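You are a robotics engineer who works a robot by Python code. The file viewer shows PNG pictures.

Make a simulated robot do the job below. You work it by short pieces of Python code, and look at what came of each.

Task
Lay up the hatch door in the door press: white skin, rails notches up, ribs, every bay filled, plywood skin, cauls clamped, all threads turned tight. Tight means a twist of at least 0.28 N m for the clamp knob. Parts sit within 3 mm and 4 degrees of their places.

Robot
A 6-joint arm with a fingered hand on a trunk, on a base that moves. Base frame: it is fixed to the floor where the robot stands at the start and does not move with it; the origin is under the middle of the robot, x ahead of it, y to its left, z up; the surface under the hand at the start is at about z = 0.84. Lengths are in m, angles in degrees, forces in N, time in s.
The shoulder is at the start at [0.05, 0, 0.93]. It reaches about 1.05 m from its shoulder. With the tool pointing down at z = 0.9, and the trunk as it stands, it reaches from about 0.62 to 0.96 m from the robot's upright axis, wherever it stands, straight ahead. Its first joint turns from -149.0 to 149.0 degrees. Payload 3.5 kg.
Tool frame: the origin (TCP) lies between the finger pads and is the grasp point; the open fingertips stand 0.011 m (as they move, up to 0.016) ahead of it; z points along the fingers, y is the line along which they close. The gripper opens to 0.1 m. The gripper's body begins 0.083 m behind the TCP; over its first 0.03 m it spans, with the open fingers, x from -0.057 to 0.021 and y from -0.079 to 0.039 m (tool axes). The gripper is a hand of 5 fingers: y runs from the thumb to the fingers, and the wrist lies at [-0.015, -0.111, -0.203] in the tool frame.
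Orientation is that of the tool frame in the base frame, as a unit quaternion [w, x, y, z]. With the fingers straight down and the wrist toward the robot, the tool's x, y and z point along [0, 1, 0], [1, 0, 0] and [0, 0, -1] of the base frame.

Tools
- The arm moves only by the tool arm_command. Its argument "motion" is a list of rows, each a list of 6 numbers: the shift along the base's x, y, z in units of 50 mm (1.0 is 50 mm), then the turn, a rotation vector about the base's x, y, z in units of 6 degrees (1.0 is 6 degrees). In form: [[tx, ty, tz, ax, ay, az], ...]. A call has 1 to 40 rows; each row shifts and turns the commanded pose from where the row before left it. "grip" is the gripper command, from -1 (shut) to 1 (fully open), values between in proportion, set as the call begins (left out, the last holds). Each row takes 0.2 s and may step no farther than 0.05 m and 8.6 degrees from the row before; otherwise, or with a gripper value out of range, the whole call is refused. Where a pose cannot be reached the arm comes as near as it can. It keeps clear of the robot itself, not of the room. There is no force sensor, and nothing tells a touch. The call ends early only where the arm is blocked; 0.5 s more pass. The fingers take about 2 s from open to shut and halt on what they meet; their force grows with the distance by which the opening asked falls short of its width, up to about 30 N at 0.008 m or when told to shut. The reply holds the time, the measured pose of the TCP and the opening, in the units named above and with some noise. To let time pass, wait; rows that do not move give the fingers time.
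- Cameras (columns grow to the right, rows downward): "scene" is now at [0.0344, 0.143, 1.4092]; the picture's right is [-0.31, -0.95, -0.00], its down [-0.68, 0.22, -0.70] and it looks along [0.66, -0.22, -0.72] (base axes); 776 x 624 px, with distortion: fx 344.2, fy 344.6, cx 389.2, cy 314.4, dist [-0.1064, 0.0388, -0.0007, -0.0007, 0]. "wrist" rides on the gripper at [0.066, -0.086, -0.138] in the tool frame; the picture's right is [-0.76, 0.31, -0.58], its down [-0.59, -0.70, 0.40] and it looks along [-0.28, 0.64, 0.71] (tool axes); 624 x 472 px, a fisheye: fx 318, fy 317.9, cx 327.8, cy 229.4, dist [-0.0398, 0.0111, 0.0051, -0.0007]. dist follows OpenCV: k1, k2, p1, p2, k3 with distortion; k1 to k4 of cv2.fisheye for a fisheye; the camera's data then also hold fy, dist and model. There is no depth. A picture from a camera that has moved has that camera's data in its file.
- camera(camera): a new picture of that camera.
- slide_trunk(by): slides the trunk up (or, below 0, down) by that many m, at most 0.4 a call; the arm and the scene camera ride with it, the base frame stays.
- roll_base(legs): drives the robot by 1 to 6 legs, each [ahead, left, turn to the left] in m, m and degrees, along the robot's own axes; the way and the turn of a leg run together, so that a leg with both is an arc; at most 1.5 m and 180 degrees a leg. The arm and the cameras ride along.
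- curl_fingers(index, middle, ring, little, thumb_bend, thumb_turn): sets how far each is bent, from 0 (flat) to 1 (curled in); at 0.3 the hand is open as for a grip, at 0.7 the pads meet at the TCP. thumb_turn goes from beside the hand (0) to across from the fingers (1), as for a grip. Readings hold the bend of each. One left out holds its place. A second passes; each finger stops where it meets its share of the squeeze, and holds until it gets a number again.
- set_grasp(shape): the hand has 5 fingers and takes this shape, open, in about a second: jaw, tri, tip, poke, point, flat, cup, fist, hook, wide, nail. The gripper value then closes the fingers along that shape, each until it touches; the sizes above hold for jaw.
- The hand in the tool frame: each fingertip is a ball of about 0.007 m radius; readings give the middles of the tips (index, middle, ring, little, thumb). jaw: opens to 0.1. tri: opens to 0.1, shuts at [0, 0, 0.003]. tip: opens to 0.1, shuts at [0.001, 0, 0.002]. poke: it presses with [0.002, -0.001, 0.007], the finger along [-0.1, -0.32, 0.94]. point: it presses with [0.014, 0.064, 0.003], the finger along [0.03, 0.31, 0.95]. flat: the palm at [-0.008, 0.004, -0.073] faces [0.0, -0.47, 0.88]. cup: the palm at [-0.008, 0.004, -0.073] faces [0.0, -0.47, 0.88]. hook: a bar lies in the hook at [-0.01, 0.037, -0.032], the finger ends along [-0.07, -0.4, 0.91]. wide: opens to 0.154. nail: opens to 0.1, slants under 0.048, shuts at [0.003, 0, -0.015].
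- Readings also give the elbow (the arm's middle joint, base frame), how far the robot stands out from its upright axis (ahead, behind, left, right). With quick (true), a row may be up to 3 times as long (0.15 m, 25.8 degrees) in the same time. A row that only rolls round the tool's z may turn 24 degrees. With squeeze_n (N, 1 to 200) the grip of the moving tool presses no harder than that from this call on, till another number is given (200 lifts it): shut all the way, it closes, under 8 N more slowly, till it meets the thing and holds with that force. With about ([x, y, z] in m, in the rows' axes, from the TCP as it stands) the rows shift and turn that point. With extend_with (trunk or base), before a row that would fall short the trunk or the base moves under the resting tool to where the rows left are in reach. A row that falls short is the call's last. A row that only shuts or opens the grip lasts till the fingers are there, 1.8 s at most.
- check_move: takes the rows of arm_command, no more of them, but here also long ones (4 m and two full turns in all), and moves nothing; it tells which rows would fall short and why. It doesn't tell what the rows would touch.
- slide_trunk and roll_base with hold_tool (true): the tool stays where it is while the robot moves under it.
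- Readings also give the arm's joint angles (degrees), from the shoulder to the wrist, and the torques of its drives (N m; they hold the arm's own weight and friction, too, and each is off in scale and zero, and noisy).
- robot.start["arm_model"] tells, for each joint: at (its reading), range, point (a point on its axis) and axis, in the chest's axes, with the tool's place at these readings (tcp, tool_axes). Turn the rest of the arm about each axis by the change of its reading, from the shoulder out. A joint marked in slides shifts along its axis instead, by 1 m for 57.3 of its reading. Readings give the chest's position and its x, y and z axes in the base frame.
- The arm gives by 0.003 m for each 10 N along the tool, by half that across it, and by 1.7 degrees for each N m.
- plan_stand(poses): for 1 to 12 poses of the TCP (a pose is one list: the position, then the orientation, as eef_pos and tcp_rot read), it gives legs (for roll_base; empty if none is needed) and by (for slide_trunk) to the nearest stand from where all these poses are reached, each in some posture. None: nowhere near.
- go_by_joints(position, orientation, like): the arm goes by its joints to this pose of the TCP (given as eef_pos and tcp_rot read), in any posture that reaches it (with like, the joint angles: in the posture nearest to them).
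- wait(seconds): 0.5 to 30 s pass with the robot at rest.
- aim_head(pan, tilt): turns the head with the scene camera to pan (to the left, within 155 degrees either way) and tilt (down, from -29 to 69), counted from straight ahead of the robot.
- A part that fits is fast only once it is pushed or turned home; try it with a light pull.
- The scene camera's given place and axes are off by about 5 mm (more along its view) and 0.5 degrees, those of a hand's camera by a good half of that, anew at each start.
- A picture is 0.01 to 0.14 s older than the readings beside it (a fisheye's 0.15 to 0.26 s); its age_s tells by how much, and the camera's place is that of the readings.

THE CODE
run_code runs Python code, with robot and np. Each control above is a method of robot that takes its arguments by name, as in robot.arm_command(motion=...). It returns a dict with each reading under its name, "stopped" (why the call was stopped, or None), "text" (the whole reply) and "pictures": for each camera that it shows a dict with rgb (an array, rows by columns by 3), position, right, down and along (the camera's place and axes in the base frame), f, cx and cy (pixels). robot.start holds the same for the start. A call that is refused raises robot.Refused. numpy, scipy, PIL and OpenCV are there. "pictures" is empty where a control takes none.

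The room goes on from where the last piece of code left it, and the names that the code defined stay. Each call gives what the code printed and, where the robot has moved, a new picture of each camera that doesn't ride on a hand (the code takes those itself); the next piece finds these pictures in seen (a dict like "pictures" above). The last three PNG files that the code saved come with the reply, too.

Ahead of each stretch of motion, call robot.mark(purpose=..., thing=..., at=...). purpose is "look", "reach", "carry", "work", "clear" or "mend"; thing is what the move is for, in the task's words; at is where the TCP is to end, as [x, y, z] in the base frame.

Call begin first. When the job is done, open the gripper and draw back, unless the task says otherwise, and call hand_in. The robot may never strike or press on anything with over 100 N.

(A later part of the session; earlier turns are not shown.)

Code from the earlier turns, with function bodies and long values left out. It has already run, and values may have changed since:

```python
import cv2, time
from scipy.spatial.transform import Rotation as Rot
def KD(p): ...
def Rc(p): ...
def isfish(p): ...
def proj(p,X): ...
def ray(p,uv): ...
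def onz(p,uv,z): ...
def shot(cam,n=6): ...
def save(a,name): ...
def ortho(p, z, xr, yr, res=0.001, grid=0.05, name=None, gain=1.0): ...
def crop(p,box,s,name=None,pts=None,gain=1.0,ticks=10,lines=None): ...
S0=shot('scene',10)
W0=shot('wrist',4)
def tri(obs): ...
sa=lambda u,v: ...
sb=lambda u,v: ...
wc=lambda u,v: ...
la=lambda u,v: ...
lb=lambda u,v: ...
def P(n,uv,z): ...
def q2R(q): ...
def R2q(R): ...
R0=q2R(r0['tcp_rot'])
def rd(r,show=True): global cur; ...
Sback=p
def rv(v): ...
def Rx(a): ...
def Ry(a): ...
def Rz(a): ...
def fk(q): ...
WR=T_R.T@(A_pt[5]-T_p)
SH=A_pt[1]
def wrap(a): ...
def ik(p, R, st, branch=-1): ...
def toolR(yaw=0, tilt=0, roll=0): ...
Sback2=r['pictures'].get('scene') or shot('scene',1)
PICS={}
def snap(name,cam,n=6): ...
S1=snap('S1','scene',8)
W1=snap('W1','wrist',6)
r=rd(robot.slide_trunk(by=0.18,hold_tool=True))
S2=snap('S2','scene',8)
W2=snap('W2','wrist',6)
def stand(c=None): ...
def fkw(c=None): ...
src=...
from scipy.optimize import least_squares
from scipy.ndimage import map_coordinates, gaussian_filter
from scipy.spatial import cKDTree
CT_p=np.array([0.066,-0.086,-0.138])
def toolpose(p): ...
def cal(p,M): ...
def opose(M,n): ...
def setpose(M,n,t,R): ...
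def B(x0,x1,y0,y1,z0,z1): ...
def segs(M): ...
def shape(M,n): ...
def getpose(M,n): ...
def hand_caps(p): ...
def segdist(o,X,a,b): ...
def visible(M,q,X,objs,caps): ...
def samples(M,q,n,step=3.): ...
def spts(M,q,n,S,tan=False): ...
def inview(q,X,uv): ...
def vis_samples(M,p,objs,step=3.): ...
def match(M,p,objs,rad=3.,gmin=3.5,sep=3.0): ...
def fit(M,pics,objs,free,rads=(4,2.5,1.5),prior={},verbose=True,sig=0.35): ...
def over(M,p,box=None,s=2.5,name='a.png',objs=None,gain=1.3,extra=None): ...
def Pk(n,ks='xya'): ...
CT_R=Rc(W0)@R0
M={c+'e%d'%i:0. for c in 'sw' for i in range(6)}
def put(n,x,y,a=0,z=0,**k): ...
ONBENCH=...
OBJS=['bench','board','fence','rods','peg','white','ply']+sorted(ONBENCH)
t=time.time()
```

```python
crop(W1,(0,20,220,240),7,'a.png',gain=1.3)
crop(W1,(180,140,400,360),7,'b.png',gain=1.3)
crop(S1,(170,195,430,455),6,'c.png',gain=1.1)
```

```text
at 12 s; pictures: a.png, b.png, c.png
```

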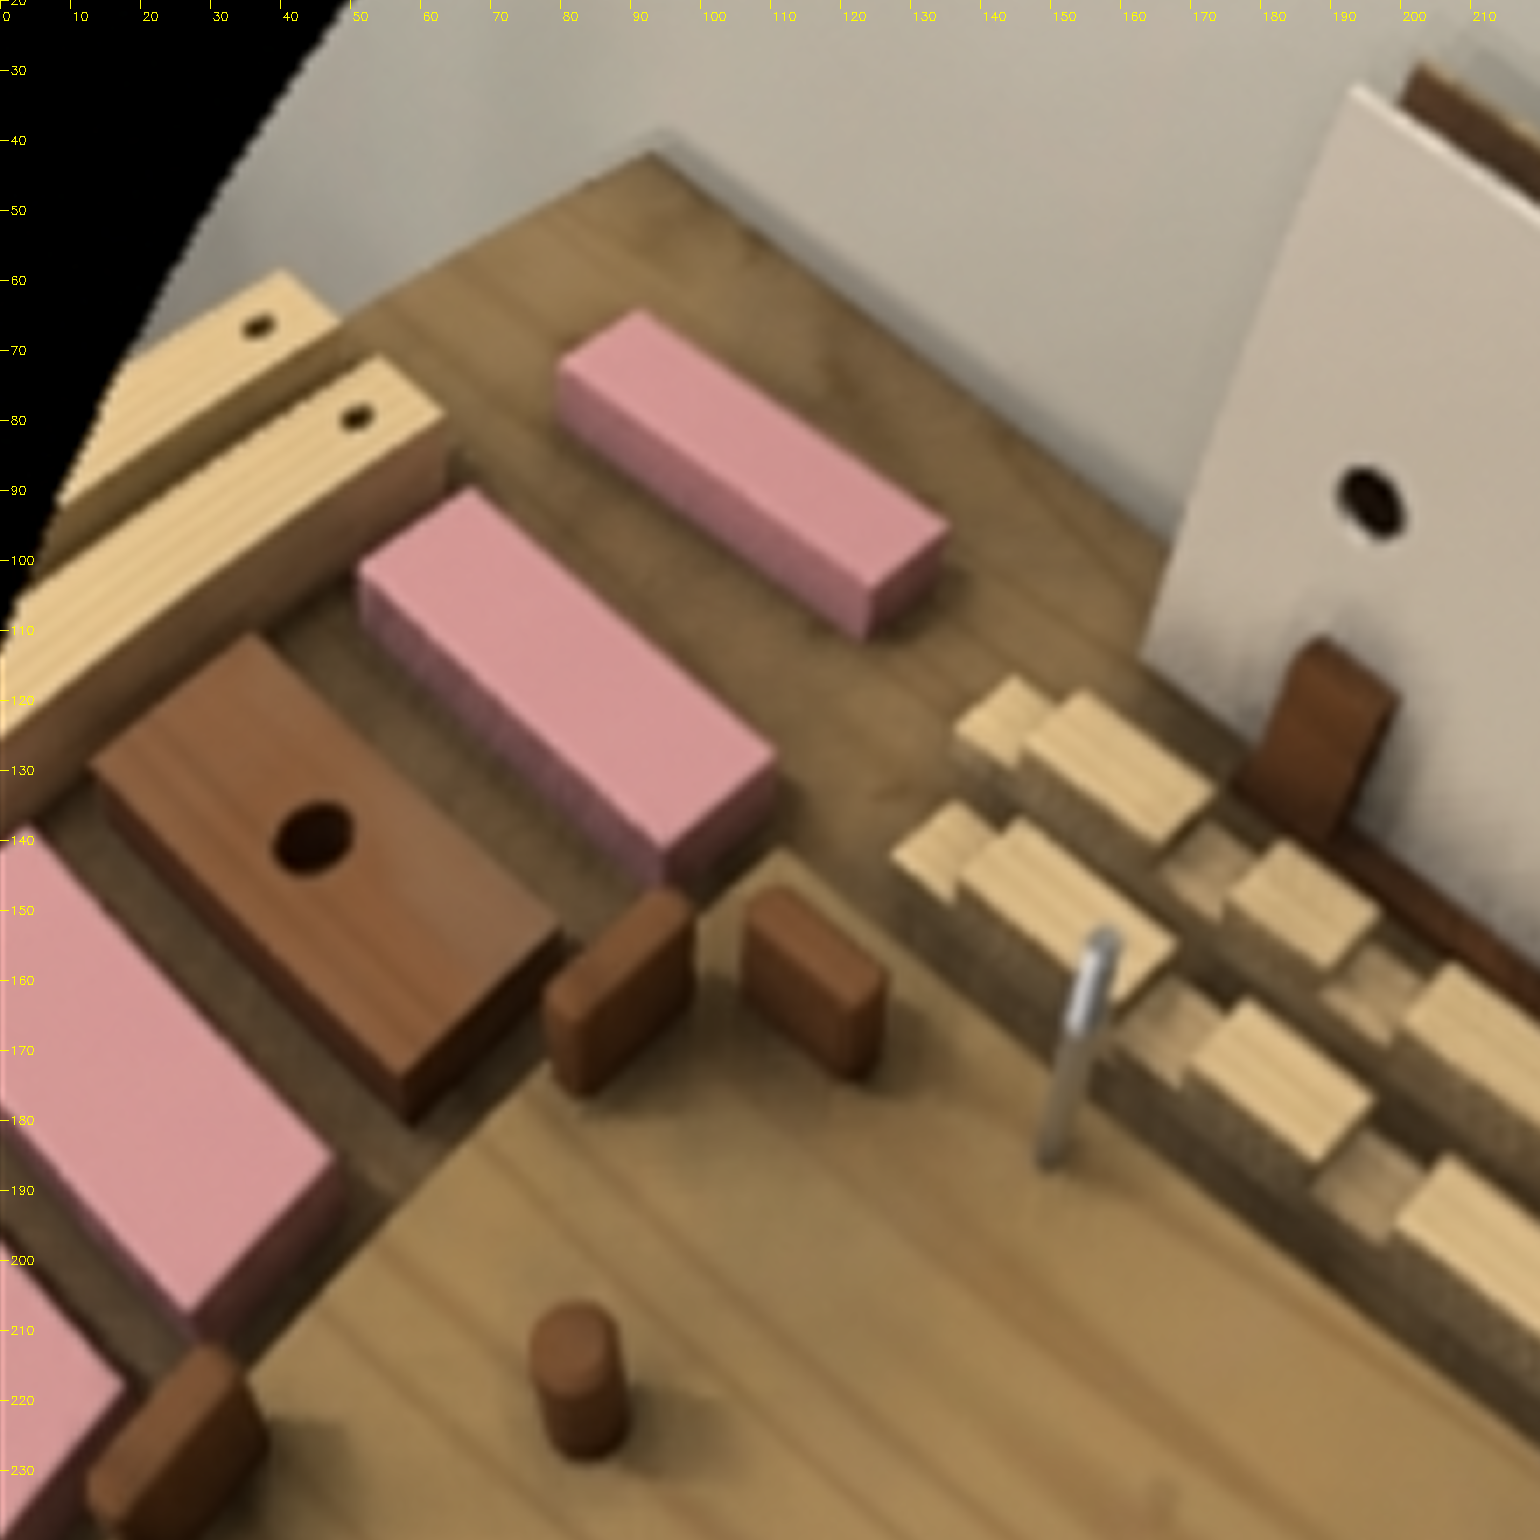

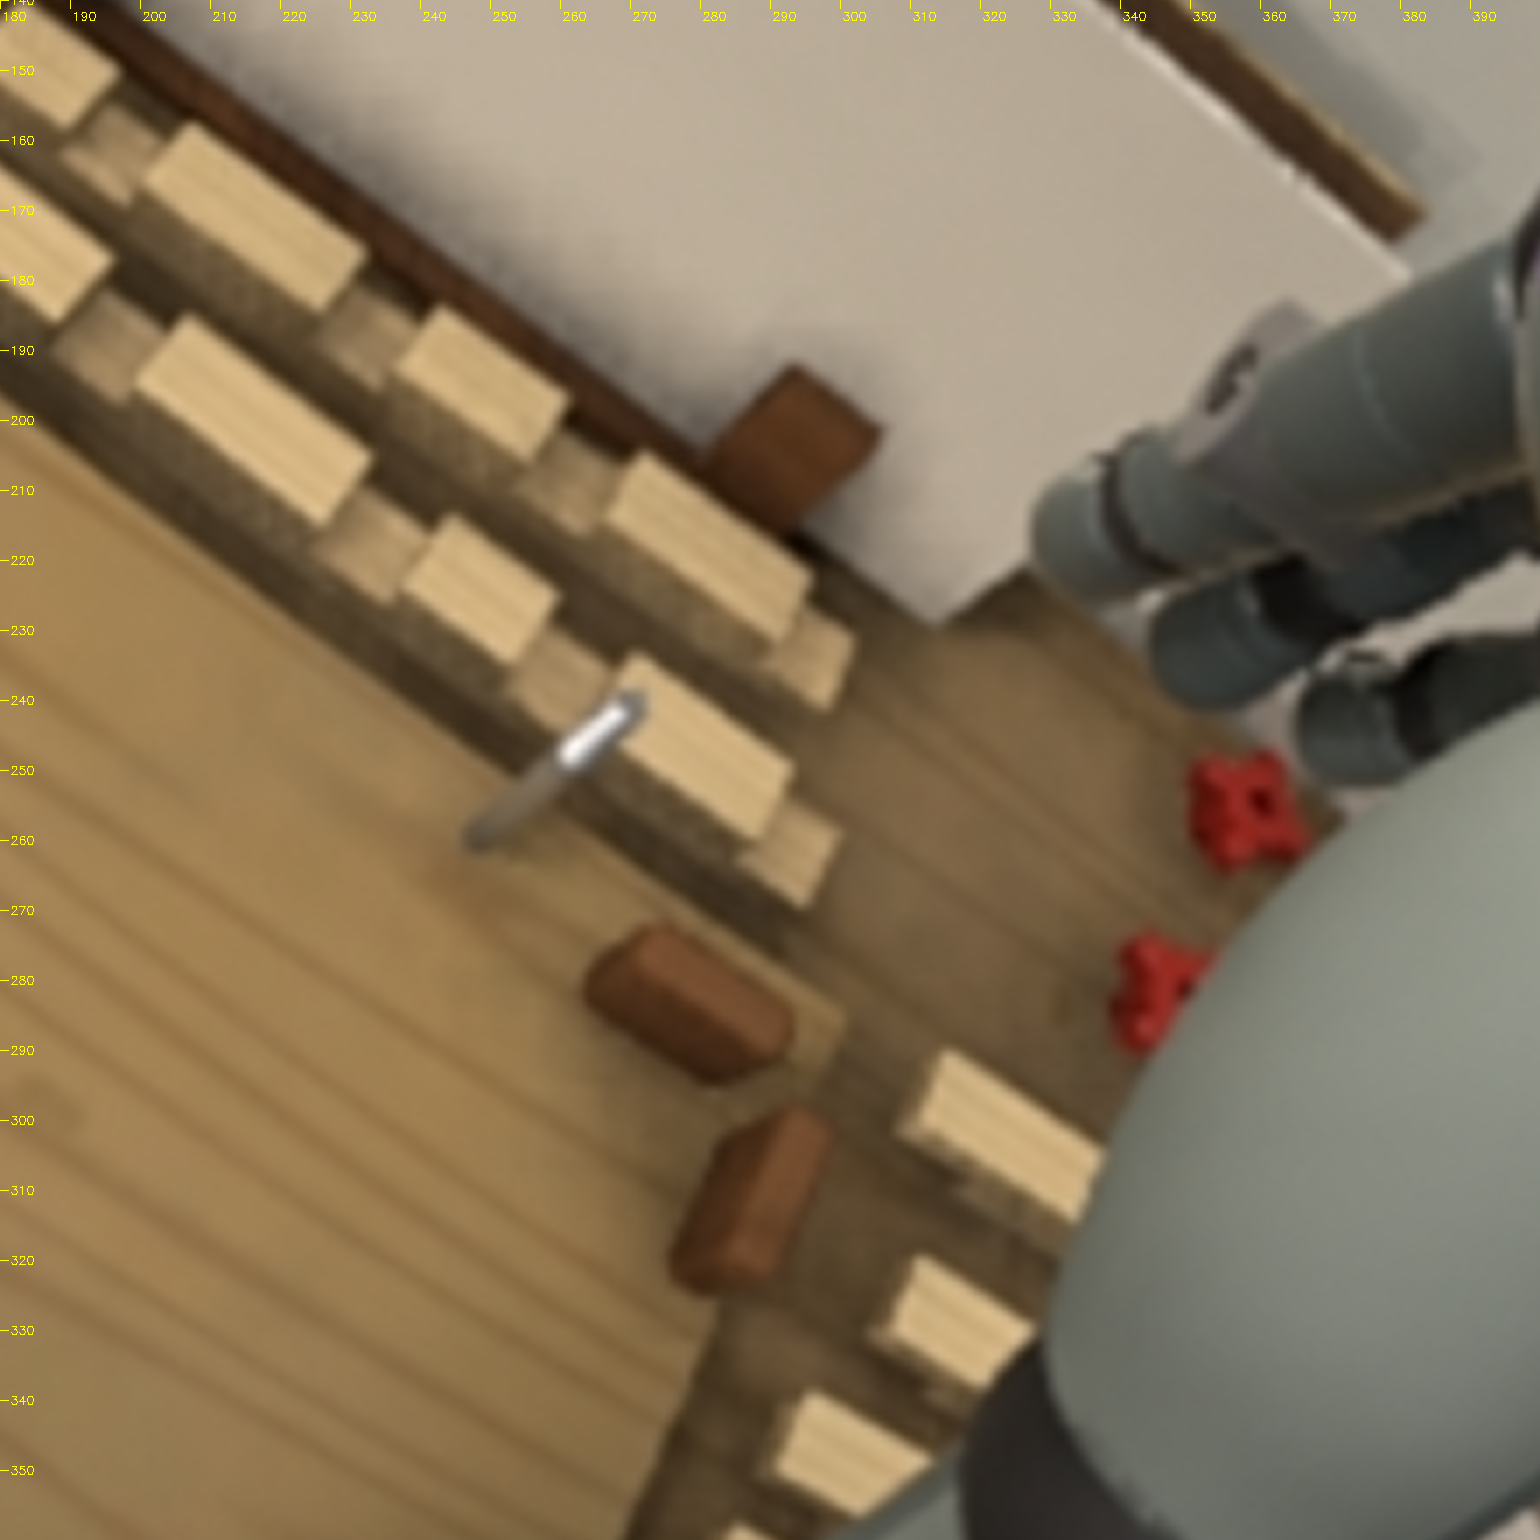

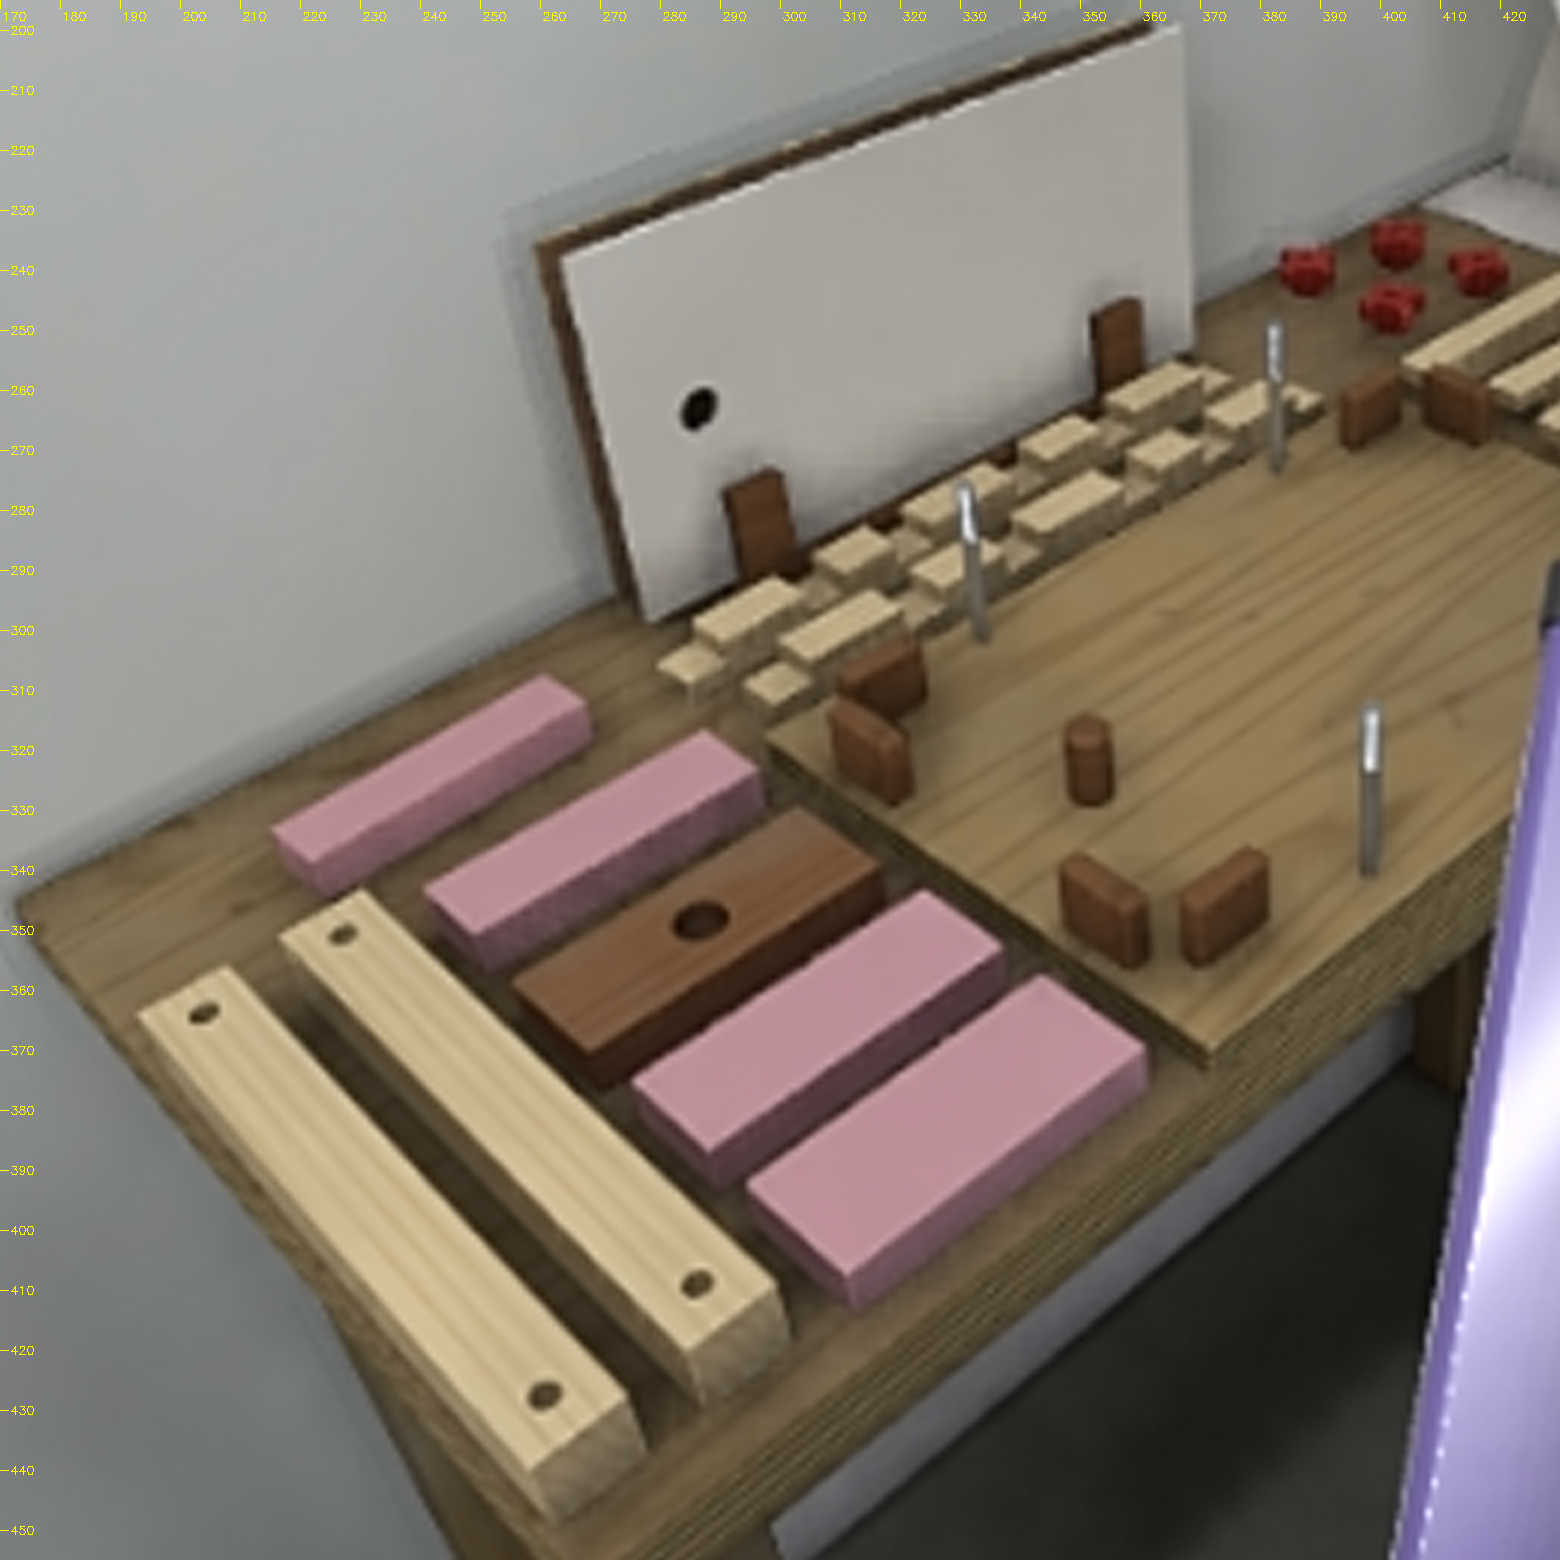

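```python
wa=lambda u,v:(u/7,20+v/7)
wb=lambda u,v:(180+u/7,140+v/7)
s1=lambda u,v:(170+u/6,195+v/6)
OB={
'whiteTR':dict(S0=sa(1333,106),W0=wc(944,254),S1=s1(1180,25)),
'plyTR':dict(S0=sa(1296,76),W0=wc(1008,232),W1=wb(1426,213)),
'whiteBR':dict(S0=sa(1259,631),W0=wc(808,778),W1=wb(936,627),S1=s1(1194,350)),
'whiteBL':dict(S0=sa(175,851),W1=wa(1140,659),S1=s1(645,624)),
'whiteTL':dict(S0=sa(74,302),W1=wa(1352,88),S1=s1(561,259)),
'hole':dict(S0=sa(297,567),W1=wa(1372,503),S1=s1(699,409)),
'knob0':dict(S0=sb(462,241),W0=wc(932,1086),W1=wb(1187,986)),
'knob1':dict(S0=sb(367,124),W0=wc(1091,936),W1=wb(1262,800)),
'knob2':dict(S0=sb(551,121),W0=wc(1234,1109)),'knob3':dict(S0=sb(657,219),W0=wc(1119,1267)),
'rodFRtop':dict(S0=sb(93,293),W0=wc(264,678),W1=wb(634,703),S1=s1(1274,324)),
'rodFRbase':dict(S0=sb(61,515),W0=wc(292,893),W1=wb(477,838),S1=s1(1277,468)),
'rodFLtop':dict(S0=sa(560,836),W1=wa(1106,937),S1=s1(964,485)),
'rodFLbase':dict(S0=lb(454,303),W1=wa(1049,1158),S1=s1(981,637)),
'rodNLtop':dict(S0=lb(748,787),S1=s1(1371,706)),
'ribc1':dict(S0=sb(390,376),W0=wc(633,1091),W1=wb(945,1049)),
'r1e':dict(S0=sb(232,400),W0=wc(571,980),W1=wb(806,910)),'r1e2':dict(S0=sb(200,358),W0=wc(627,921),W1=wb(843,835)),
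'r1t':dict(S0=sb(173,384),W0=wc(523,903),W1=wb(759,843)),'r1t2':dict(S0=sb(141,339),W0=wc(579,850),W1=wb(796,767)),
'r2t':dict(S0=sa(1213,701),W0=wc(612,762),W1=wb(776,644)),'r2t2':dict(S0=sa(1183,657),W0=wc(665,714),W1=wb(814,576)),
'r1l':dict(S0=sa(219,1005),W1=wa(890,854),S1=s1(772,705)),
'r2l':dict(S0=sa(134,922),W1=wa(1015,674),S1=s1(657,665)),
'c1h':dict(S0=la(163,382),W1=wa(258,326),S1=s1(204,1013)),'c0h':dict(S0=la(354,339),W1=wa(357,417),S1=s1(343,935)),
'c1n':dict(S0=la(115,1103),S1=s1(545,1394)),'c0n':dict(S0=la(358,1040),S1=s1(697,1284)),
'lockh':dict(S0=la(733,492),W1=wa(314,839),S1=s1(701,920)),
'fA1':dict(S0=la(405,151),W1=wa(640,308),S1=s1(271,829)),'fA2':dict(S0=la(810,48),W1=wa(950,526),S1=s1(545,674)),
'fB1':dict(S0=la(493,301),W1=wa(471,487),S1=s1(422,889)),'fB2':dict(S0=la(926,206),W1=wa(778,752),S1=s1(706,729)),
'fC2':dict(S0=la(1007,566),W1=wa(335,1158),S1=s1(927,889)),'fD3':dict(S0=la(1101,955),S1=s1(1146,1047)),
'boardFL':dict(S0=lb(59,350),W1=wa(780,848),S1=s1(766,734)),'boardFR':dict(W0=wc(560,1060),W1=wb(846,1017)),
'boardNL':dict(S0=lb(278,1218),S1=s1(1209,1050)),'benchFL':dict(S0=la(168,121),W1=wa(652,151),S1=s1(14,903)),
'pegtop':dict(S0=lb(417,574),W1=wa(573,1345),S1=s1(1087,731)),
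}
del OB['r1l']['S1']; del OB['r2l']['S1']
names=list(OB); X0=np.array([tri([(PICS[k],uv) for k,uv in OB[n].items()])[0] for n in names])
ek=[c+'e%d'%i for c in 'sw' for i in range(6)]; es=np.array([.004,.004,.007,.009,.009,.009,.003,.003,.004,.005,.005,.005])
tipuv=np.array([wb(1092,538),wb(1211,648),wb(1357,727)])
def rs(x):
    M2=dict(zip(ek,x[:12])); X=x[12:].reshape(-1,3); qs={k:cal(p,M2) for k,p in PICS.items()}
    out=[(proj(qs[k],X[i])-uv)/0.35 for i,n in enumerate(names) for k,uv in OB[n].items()]
    t,R=toolpose(W1); out.append((proj(qs['W1'],t+np.array(W1['st']['fingertips'])[:3]@R.T)-tipuv).ravel()/1.0)
    return np.concatenate(out+[x[:12]/es])
sol=least_squares(rs,np.r_[np.zeros(12),X0.ravel()],loss='soft_l1',x_scale=0.001)
print(sol.x[:12],np.sqrt(np.diag(np.linalg.inv(sol.jac.T@sol.jac)))[:12]); print(np.median(abs(sol.fun))*0.35,sol.fun[-18:])
M.update(dict(zip(ek,sol.x[:12]))); XP=dict(zip(names,sol.x[12:].reshape(-1,3)))
for n in names: print(n,XP[n],[np.round(proj(cal(PICS[k],M),XP[n])-uv,1).tolist() for k,uv in OB[n].items()])
```

```text
[ 0.002   0.0005 -0.0017  0.0059 -0.0011 -0.005   0.0041 -0.0021 -0.0055  0.0069  0.0034 -0.0062] [0.002  0.0019 0.0019 0.0022 0.0026 0.0011 0.0009 0.0007 0.0021 0.0028 0.003  0.0014]
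0.0746804458596557 [-0.3068  0.0012  0.4474 -0.5096  0.0457  0.2237  0.5067  0.128  -0.2447  0.6539 -0.1241 -0.553   1.3533 -0.6885 -1.3812  1.3706  0.6732 -1.2415]
whiteTR [ 0.7123 -0.2659  1.0397] [[-0.1, -0.3], [-0.1, 0.2], [-0.1, -0.1]]
plyTR [ 0.736  -0.2658  1.0377] [[-0.1, -0.0], [0.1, -0.4], [-0.2, 0.8]]
whiteBR [ 0.7106 -0.2653  0.8486] [[-0.3, -0.1], [0.0, 0.2], [-0.1, 0.0], [0.0, -0.5]]
whiteBL [0.7114 0.1077 0.8506] [[-0.0, 0.0], [0.1, -0.3], [0.5, 0.3]]
whiteTL [0.7117 0.1065 1.0413] [[-0.1, 0.1], [0.1, -0.1], [0.2, -0.0]]
hole [0.7109 0.0572 0.9468] [[-0.1, -0.3], [-0.0, 0.1], [0.0, 0.1]]
knob0 [ 0.6494 -0.3694  0.8625] [[-0.3, 0.2], [0.1, -0.3], [0.1, 0.8]]
knob1 [ 0.7188 -0.3727  0.864 ] [[-0.2, 0.2], [0.0, -0.2], [0.1, 0.3]]
knob2 [ 0.7019 -0.4391  0.8634] [[0.0, 0.0], [0.0, -0.0]]
knob3 [ 0.6402 -0.4421  0.8631] [[-0.1, -0.1], [-0.0, 0.0]]
rodFRtop [ 0.5696 -0.1831  0.9433] [[0.2, 0.1], [-0.1, 0.0], [0.1, -0.2], [0.0, 0.3]]
rodFRbase [ 0.5686 -0.1828  0.861 ] [[-0.0, 0.2], [0.0, -0.4], [0.1, 0.1], [0.1, 0.2]]
rodFLtop [0.5698 0.0169 0.9452] [[-0.1, 0.1], [0.0, 0.1], [-0.1, -0.2]]
rodFLbase [0.5693 0.0173 0.8624] [[0.0, 0.1], [0.0, -0.2], [0.3, 0.1]]
rodNLtop [0.3355 0.0171 0.9436] [[0.0, 0.0], [-0.0, -0.0]]
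ribc1 [ 0.5912 -0.3083  0.8644] [[0.1, 0.4], [-0.0, -0.1], [0.1, -0.0]]
r1e [ 0.6093 -0.2644  0.8521] [[0.3, 0.3], [0.0, -0.1], [-0.0, -0.1]]
r1e2 [ 0.6327 -0.2641  0.8539] [[0.1, -0.5], [0.0, 0.1], [-0.2, -0.0]]
r1t [ 0.6106 -0.2419  0.8643] [[0.3, -0.0], [-0.1, 0.2], [-0.0, -0.5]]
r1t2 [ 0.6335 -0.2417  0.8655] [[0.1, -0.2], [0.0, 0.1], [-0.2, -0.1]]
r2t [ 0.6626 -0.2238  0.8632] [[-0.2, -0.0], [-0.1, 0.1], [0.2, -0.0]]
r2t2 [ 0.6853 -0.2235  0.8655] [[-0.1, -0.2], [0.0, 0.0], [-0.1, 0.1]]
r1l [0.6121 0.1101 0.8565] [[0.6, 5.8], [0.0, -1.9]]
r2l [0.6762 0.1255 0.8561] [[0.0, 0.0], [0.0, -0.0]]
c1h [0.591  0.3783 0.8787] [[-0.0, -0.0], [0.0, -0.0], [0.0, 0.0]]
c0h [0.5909 0.3217 0.8783] [[-0.0, -0.0], [0.0, 0.0], [0.0, -0.0]]
c1n [0.3555 0.3795 0.8787] [[-0.0, -0.0], [0.0, 0.0]]
c0n [0.3556 0.3228 0.8777] [[-0.0, -0.0], [0.0, 0.0]]
lockh [0.5043 0.2179 0.8679] [[0.0, -0.0], [-0.0, -0.1], [0.1, 0.1]]
fA1 [0.6856 0.3086 0.8675] [[0.1, -0.3], [-0.1, 0.1], [-0.1, 0.1]]
fA2 [0.6928 0.1719 0.8671] [[0.1, -0.2], [-0.1, 0.1], [-0.1, 0.1]]
fB1 [0.6049 0.283  0.8672] [[-0.2, 0.1], [0.1, 0.1], [0.0, -0.1]]
fB2 [0.6039 0.146  0.8672] [[-0.0, -0.3], [-0.1, 0.3], [-0.1, 0.0]]
fC2 [0.4541 0.1468 0.8667] [[0.3, 0.1], [-0.1, -0.0], [-0.3, -0.0]]
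fD3 [0.3299 0.1474 0.8664] [[0.0, 0.1], [-0.1, -0.0]]
boardFL [0.5873 0.1268 0.8619] [[-0.0, 0.0], [0.0, 0.0], [-0.0, -0.0]]
boardFR [ 0.5867 -0.2833  0.8581] [[-0.0, 0.0], [0.0, -0.1]]
boardNL [0.3159 0.1293 0.8602] [[0.0, 0.0], [-0.0, -0.0]]
benchFL [0.7594 0.3993 0.8426] [[0.2, -0.0], [-0.2, 0.2], [-0.3, -0.1]]
pegtop [0.4519 0.0587 0.8947] [[-0.1, -0.1], [-0.0, 0.2], [-0.0, 0.0]]
at 12 s; pictures: none, as the robot has not moved
```

```python
# level the point solution first
lev=[['c1h','c0h','c1n','c0n'],['lockh','fA1','fA2','fB1','fB2','fC2','fD3','r1t','r1t2','r2t','r2t2','ribc1'],['boardFL','boardFR','boardNL'],['whiteTR','whiteTL'],['whiteBR','whiteBL'],['rodFRtop','rodFLtop','rodNLtop']]
del OB['r1l']['S0']; OB['r1l']['S0']=sa(231,1064)
def rs2(x):
    X=dict(zip(names,x[12:].reshape(-1,3)))
    return np.concatenate([rs(x)]+[(np.array([X[n][2] for n in g])-np.mean([X[n][2] for n in g]))/0.0003 for g in lev])
sol=least_squares(rs2,sol.x,loss='soft_l1',x_scale=0.001); print(sol.x[:12])
M.update(dict(zip(ek,sol.x[:12]))); XP=dict(zip(names,sol.x[12:].reshape(-1,3)))
print({n:XP[n].round(4).tolist() for n in names})
```

```text
[-0.0004  0.0023 -0.0045  0.0053 -0.0051 -0.0037  0.0037 -0.0028 -0.0074  0.0109  0.0021 -0.0045]
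{'whiteTR': [0.7107, -0.2663, 1.0401], 'plyTR': [0.7343, -0.2662, 1.0384], 'whiteBR': [0.7087, -0.2663, 0.849], 'whiteBL': [0.7109, 0.1075, 0.849], 'whiteTL': [0.7118, 0.1069, 1.0401], 'hole': [0.7105, 0.0572, 0.9456], 'knob0': [0.647, -0.3703, 0.8638], 'knob1': [0.7164, -0.3737, 0.8651], 'knob2': [0.6991, -0.4399, 0.865], 'knob3': [0.6376, -0.4428, 0.8648], 'rodFRtop': [0.5681, -0.1835, 0.9435], 'rodFRbase': [0.567, -0.1835, 0.8609], 'rodFLtop': [0.5695, 0.0171, 0.9436], 'rodFLbase': [0.5683, 0.0171, 0.8612], 'rodNLtop': [0.3335, 0.018, 0.9435], 'ribc1': [0.5891, -0.3091, 0.8654], 'r1e': [0.6073, -0.2653, 0.8527], 'r1e2': [0.6307, -0.265, 0.8545], 'r1t': [0.6084, -0.2427, 0.8653], 'r1t2': [0.6319, -0.2425, 0.8654], 'r2t': [0.6596, -0.2246, 0.8652], 'r2t2': [0.6837, -0.2244, 0.8654], 'r1l': [0.6107, 0.1091, 0.8507], 'r2l': [0.6756, 0.1254, 0.8545], 'c1h': [0.5906, 0.3792, 0.8766], 'c0h': [0.5902, 0.3224, 0.8766], 'c1n': [0.3546, 0.381, 0.8766], 'c0n': [0.3541, 0.3241, 0.8766], 'lockh': [0.5039, 0.2187, 0.8655], 'fA1': [0.6853, 0.3091, 0.8654], 'fA2': [0.6923, 0.172, 0.8654], 'fB1': [0.6043, 0.2835, 0.8654], 'fB2': [0.6033, 0.1462, 0.8654], 'fC2': [0.4529, 0.1473, 0.8654], 'fD3': [0.3282, 0.1482, 0.8654], 'boardFL': [0.587, 0.127, 0.8597], 'boardFR': [0.5844, -0.2842, 0.8596], 'boardNL': [0.3139, 0.1302, 0.8597], 'benchFL': [0.7593, 0.3998, 0.8401], 'pegtop': [0.4507, 0.0591, 0.8937]}
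at 12 s; pictures: none, as the robot has not moved
```

```python
a0=-0.35
M.update({'bench.z':0.840,'bench.x0':0.315,'bench.x1':0.759,'bench.y1':0.40,'bench.a':0,'board.x':0.4496,'board.y':-0.0775,'board.z':0.8597,'board.a':a0,'board.W':0.273,'board.L':0.411,'board.T':0.018,
'rod.X':0.1178,'rod.Y':0.1003,'rod.oy':-0.005,'peg.py':0.1366,'peg.H':0.034,'rail.L':0.374,'rail.W':0.023,'rail.H':0.025,'foam.H':0.025,'foam.L':0.1373,'rib.L':0.19,'caul.H':0.036,'caul.D':0.236,
'skin.W':0.190,'skin.L':0.3736,'skin.hy':0.1366,'skin.R':0.0105,'f.X':0.096,'f.Y':0.188,'f.y0':0.14,'f.y1':0.18,'rack.y':-0.079,'rack.x0':0.697,'rack.x1':0.707,'rack.a':0})
put('railF',0.6205,-0.078,a0); put('railB',0.6735,-0.060,180+a0)
for i,(x,y,a) in enumerate([(0.343,-0.402,0),(0.393,-0.416,-2),(0.448,-0.398,0),(0.488,-0.402,0),(0.529,-0.416,-1),(0.578,-0.403,0)]): put('rib%d'%i,x,y,a+a0)
put('foamA',0.673,0.240,3,W=0.032); put('foamB',0.5835,0.215,a0,W=0.0405); put('lock',0.504,0.2187,a0,W=0.055); put('foamC',0.429,0.216,a0,W=0.0485); put('foamD',0.356,0.217,a0,W=0.055)
put('caul0',0.4722,0.3233,-0.4); put('caul1',0.4726,0.3801,-0.4)
setpose(M,'white',[0.712,-0.0795,0.9448],Rz(a0)@Ry(90-0.01)); setpose(M,'ply',[0.736,-0.0795,0.9448],Rz(a0)@Ry(90-0.01))
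# skins: own pose parameters (yaw, lean about y, turn in the plane)
_op=opose
def opose(M,n):
    if n in('white','ply'):
        g=lambda k:M.get(n+'.'+k,0.)
        return np.array([g('x'),g('y'),g('z')]), Rz(g('a'))@Ry(g('p'))@Rz(g('r')) if g('p')>45 else Rz(g('a'))@Ry(g('p'))@Rx(g('r'))
    return _op(M,n)
put('white',0.712,-0.0795,a0,0.9448,p=90,r=0); put('ply',0.736,-0.0795,a0,0.9448,p=90,r=0)
for i in range(4): put('knob%d'%i,*XP['knob%d'%i][:2])
over(M,W1,(0,20,400,440),4,'a.png'); over(M,W0,(0,0,260,430),4,'b.png')
```

```text
at 12 s; pictures: a.png, b.png
```

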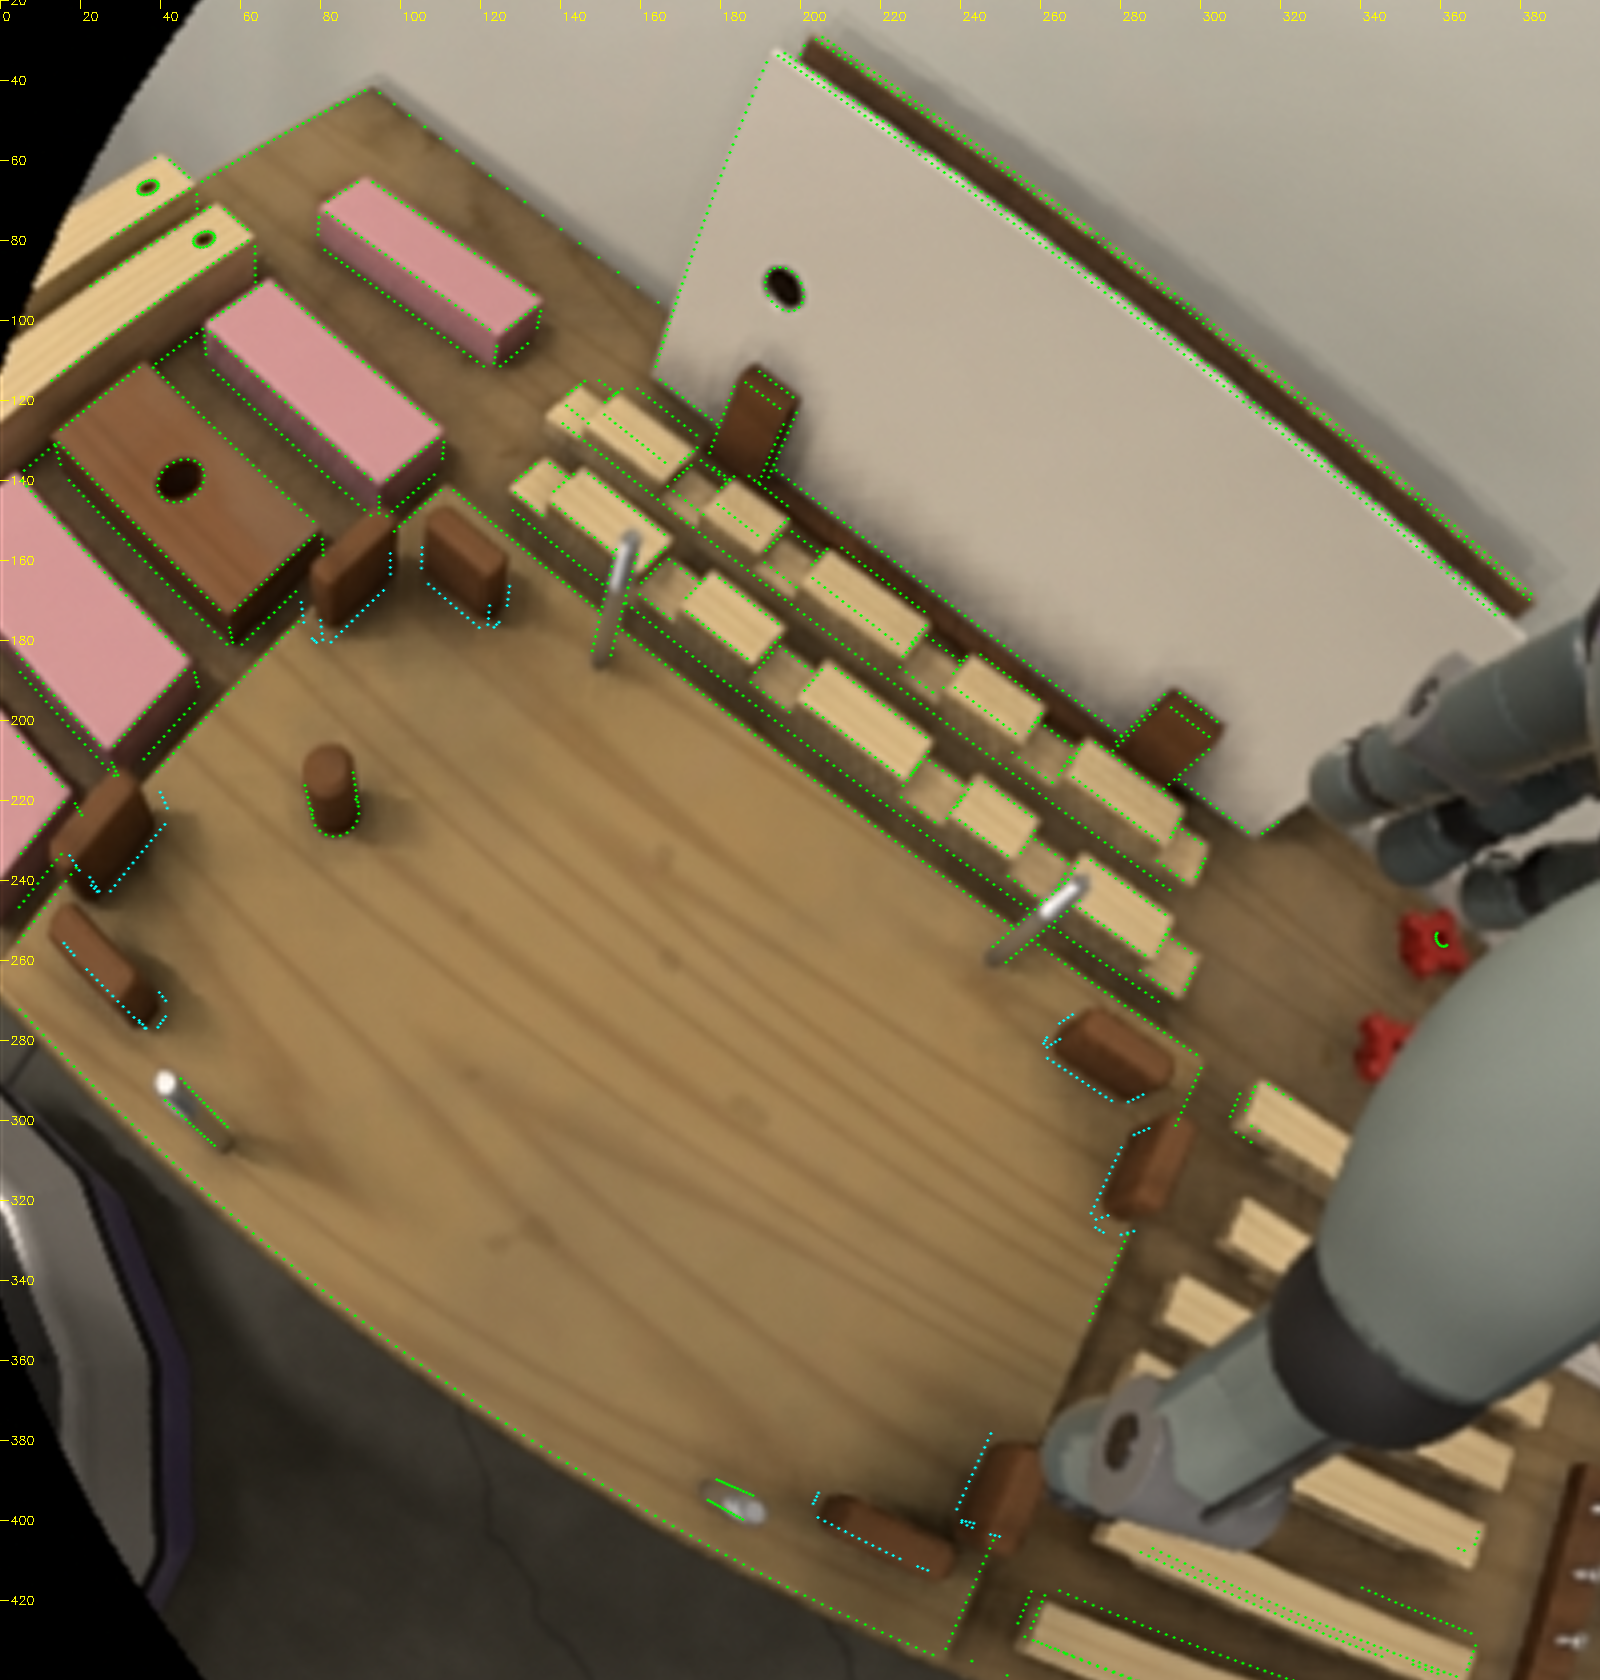

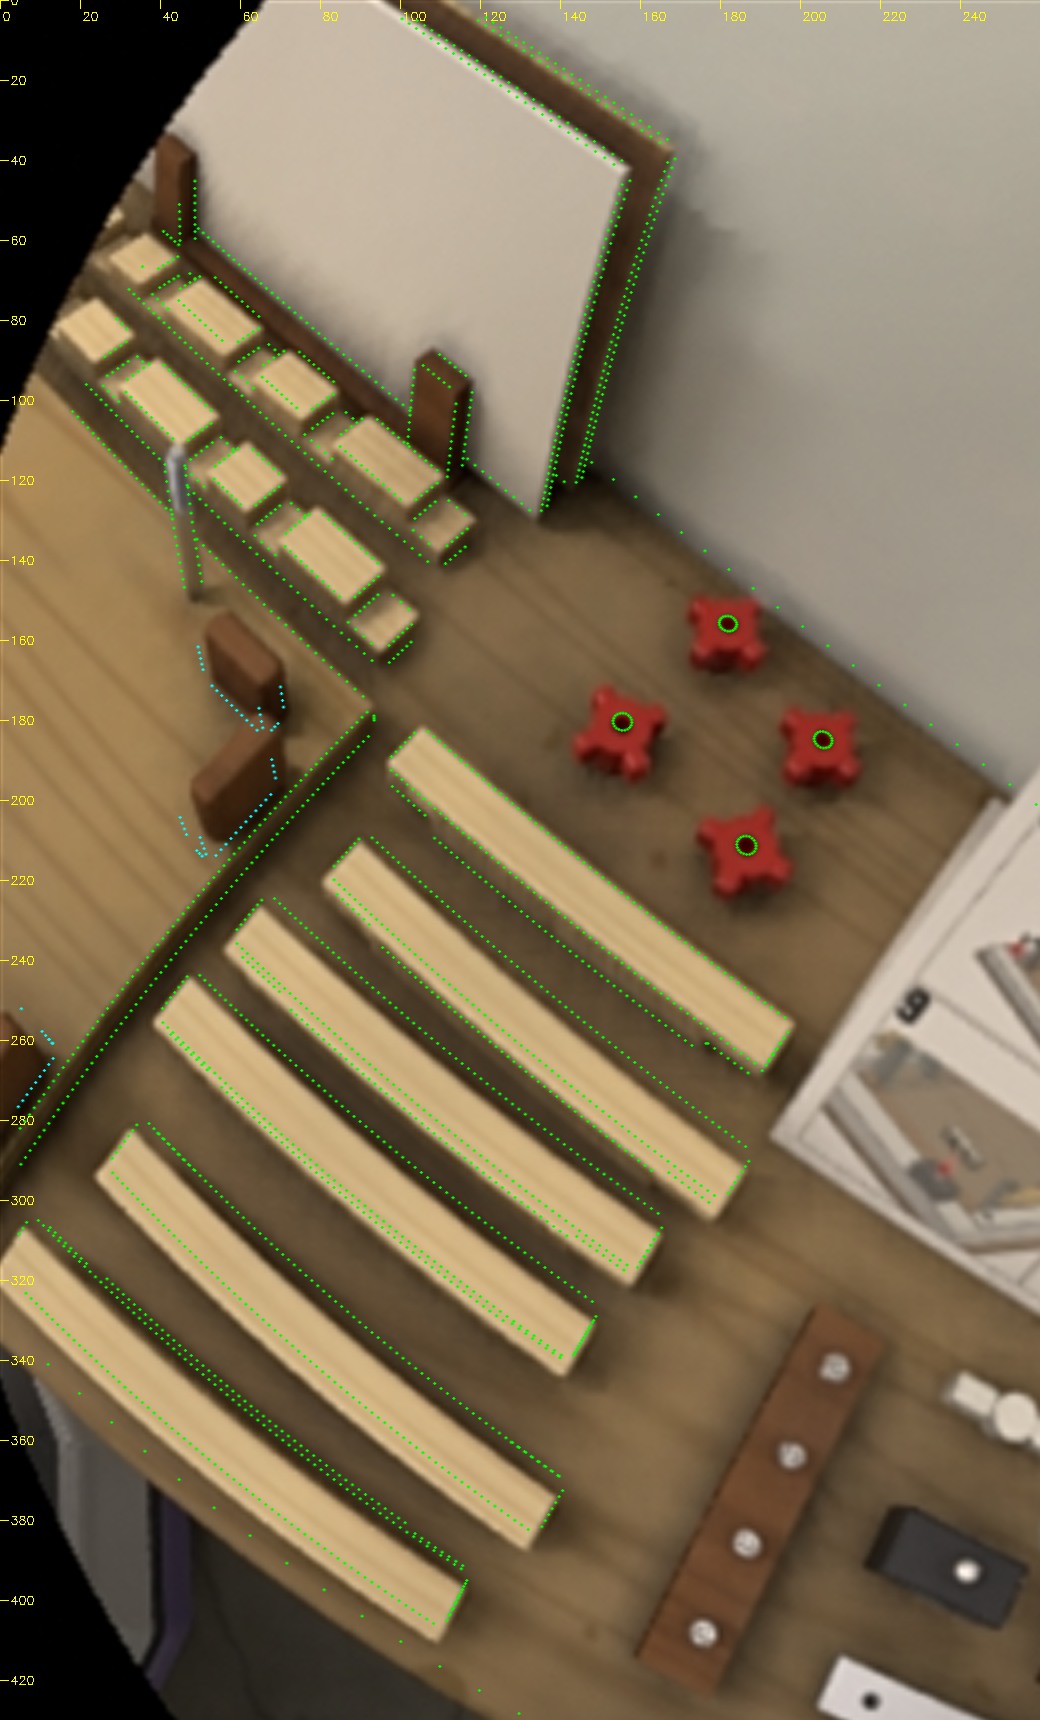

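```python
for i in range(5): M['rib%d.x'%i]-=0.0055
put('railB',0.6685,-0.0615,180-1.0+0)
M.update({'f.X':0.0985,'f.Y':0.1905,'f.x0':0.052,'f.x1':0.088,'f.y0':0.143,'f.y1':0.18,'f.T':0.012})
ribs=['rib%d'%i for i in range(6)]; blocks=['foamA','foamB','foamC','foamD','lock']
PR={k:(0,s) for k,s in zip(ek,es)}
# fingertip constraint as a prior on the wrist camera's place: added inside fit through EXTRA
src2=open('mdl.py').read()
i0=src2.index('def fit('); i1=src2.index('def over(')
f=src2[i0:i1].replace("return np.concatenate(out)","return np.concatenate(out+[EXTRA(M2)])").replace("W=np.concatenate([v[3] for _,_,v in D])","W=np.concatenate([v[3] for _,_,v in D]+[np.full(len(EXTRA(M)),4.)])")
exec(f)
def EXTRA(M2):
    t,R=toolpose(W1); return (proj(cal(W1,M2),t+np.array(W1['st']['fingertips'])[:3]@R.T)-tipuv).ravel()*0.35/1.0
poses=sum([Pk(n) for n in ribs+blocks+['railF','railB','caul0','caul1','board']],[])
pics=[S0,W0,W1,S1,S2]
t=time.time()
fit(M,pics,ribs+['railB','railF'],sum([Pk(n) for n in ribs+['railB','railF']],[]),rads=(5,3))
dims=['rail.L','rail.W','rail.H','rail.ne','rail.n','rail.s0','rail.s1','rail.s2','rail.s3','rib.L','rib.W','foam.L','foam.H','lock.R','lock.hx','lock.hy','caul.L','caul.W','caul.H','caul.D','caul.R','skin.W','skin.L','skin.hx','skin.hy','skin.R','board.z','board.W','board.L','rod.X','rod.Y','rod.oy','rod.R','peg.px','peg.py','peg.R','bench.z','f.X','f.Y','f.T','knob.H']+[n+'.W' for n in blocks]
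sk=Pk('white','xyzap')+Pk('ply','xyzap')+sum([Pk('knob%d'%i,'xy') for i in range(4)],[])
use=[o for o in OBJS if o not in('bench','rack')]
PR['bench.z']=(0.84,0.003)
sd=fit(M,pics,use,ek+poses+dims+sk,rads=(3,2,1.5),prior=PR)
print(time.time()-t)
over(M,W1,(0,20,400,440),4,'a.png'); over(M,S0,(170,170,630,490),4,'b.png',gain=1.1)
```

```text
n 3345 med 0.274 inl 0.79
rib0.x 0.3371(0.0001); rib0.y -0.4032(0.0003); rib0.a -0.36(0.10); rib1.x 0.3865(0.0001); rib1.y -0.4153(0.0003); rib1.a -2.69(0.08); rib2.x 0.4437(0.0001); rib2.y -0.3990(0.0002); rib2.a -1.27(0.12); rib3.x 0.4824(0.0001); rib3.y -0.4033(0.0003); rib3.a -0.28(0.13); rib4.x 0.5235(0.0001); rib4.y -0.4167(0.0003); rib4.a -2.24(0.12); rib5.x 0.5785(0.0001); rib5.y -0.4038(0.0003); rib5.a -0.32(0.12); railB.x 0.6687(0.0001); railB.y -0.0614(0.0002); railB.a 181.48(0.06); railF.x 0.6207(0.0001); railF.y -0.0780(0.0002); railF.a -0.21(0.06)
n 10200 med 0.141 inl 0.88
se0 0.0037(0.0007); se1 0.0045(0.0008); se2 -0.0019(0.0007); se3 0.0047(0.0005); se4 -0.0034(0.0006); se5 -0.0033(0.0003); we0 0.0048(0.0004); we1 0.0021(0.0008); we2 -0.0029(0.0008); we3 0.0074(0.0008); we4 0.0042(0.0007); we5 -0.0056(0.0004); rib0.x 0.3380(0.0004); rib0.y -0.4062(0.0006); rib0.a -0.23(0.09); rib1.x 0.3869(0.0003); rib1.y -0.4186(0.0006); rib1.a -2.53(0.08); rib2.x 0.4438(0.0003); rib2.y -0.4023(0.0006); rib2.a -1.17(0.12); rib3.x 0.4825(0.0003); rib3.y -0.4066(0.0006); rib3.a -0.22(0.13); rib4.x 0.5235(0.0003); rib4.y -0.4199(0.0006); rib4.a -2.18(0.12); rib5.x 0.5785(0.0003); rib5.y -0.4068(0.0006); rib5.a -0.27(0.13); foamA.x 0.6733(0.0004); foamA.y 0.2375(0.0005); foamA.a 3.21(0.23); foamB.x 0.5840(0.0003); foamB.y 0.2127(0.0005); foamB.a -0.34(0.20); foamC.x 0.4295(0.0003); foamC.y 0.2134(0.0005); foamC.a -0.34(0.19); foamD.x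 0.3563(0.0003); foamD.y 0.2139(0.0005); foamD.a -0.25(0.17); lock.x 0.5039(0.0003); lock.y 0.2162(0.0005); lock.a 0.29(0.19); railF.x 0.6204(0.0003); railF.y -0.0814(0.0005); railF.a -0.35(0.06); railB.x 0.6683(0.0003); railB.y -0.0636(0.0006); railB.a 181.45(0.06); caul0.x 0.4719(0.0003); caul0.y 0.3204(0.0004); caul0.a -0.37(0.06); caul1.x 0.4722(0.0003); caul1.y 0.3775(0.0004); caul1.a -0.35(0.06); board.x 0.4494(0.0003); board.y -0.0805(0.0005); board.a -0.30(0.03); rail.L 0.3722(0.0007); rail.W 0.0250(0.0002); rail.H 0.0215(0.0002); rail.ne 0.0220(0.0005); rail.n 0.0229(0.0003); rail.s0 0.0554(0.0006); rail.s1 0.0413(0.0005); rail.s2 0.0573(0.0005); rail.s3 0.0333(0.0005); rib.L 0.1901(0.0002); rib.W 0.0219(0.0001); foam.L 0.1377(0.0002); foam.H 0.0213(0.0002); lock.R 0.0109(0.0002); lock.hx 0.0001(0.0003); lock.hy -0.0001(0.0004); caul.L 0.2744(0.0004); caul.W 0.0356(0.0001); caul.H 0.0324(0.0002); caul.D 0.2366(0.0004); caul.R 0.0050(0.0001); skin.W 0.1893(0.0008); skin.L 0.3718(0.0004); skin.hx -0.0004(0.0004); skin.hy 0.1363(0.0004); skin.R 0.0097(0.0003); board.z 0.8557(0.0010); board.W 0.2752(0.0002); board.L 0.4131(0.0002); rod.X 0.1180(0.0002); rod.Y 0.0997(0.0002); rod.oy -0.0051(0.0002); rod.R 0.0036(0.0001); peg.px 0.0010(0.0003); peg.py 0.1363(0.0003); peg.R 0.0100(0.0002); bench.z 0.8402(0.0009); f.X 0.0984(0.0003); f.Y 0.1889(0.0003); f.T 0.0123(0.0003); knob.H 0.0212(0.0005); foamA.W 0.0324(0.0003); foamB.W 0.0403(0.0003); foamC.W 0.0484(0.0003); foamD.W 0.0563(0.0003); lock.W 0.0548(0.0003); white.x 0.7105(0.0004); white.y -0.0819(0.0005); white.z 0.9424(0.0010); white.a -0.41(0.07); white.p 90.55(0.29); ply.x 0.7351(0.0009); ply.y -0.0833(0.0006); ply.z 0.9402(0.0013); ply.a -0.69(0.16); ply.p 90.71(0.68); knob0.x 0.6461(0.0006); knob0.y -0.3740(0.0006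); knob1.x 0.7165(0.0007); knob1.y -0.3766(0.0007); knob2.x 0.6992(0.0006); knob2.y -0.4430(0.0007); knob3.x 0.6377(0.0006); knob3.y -0.4462(0.0006)
16.757044792175293
at 12 s; pictures: a.png, b.png
```

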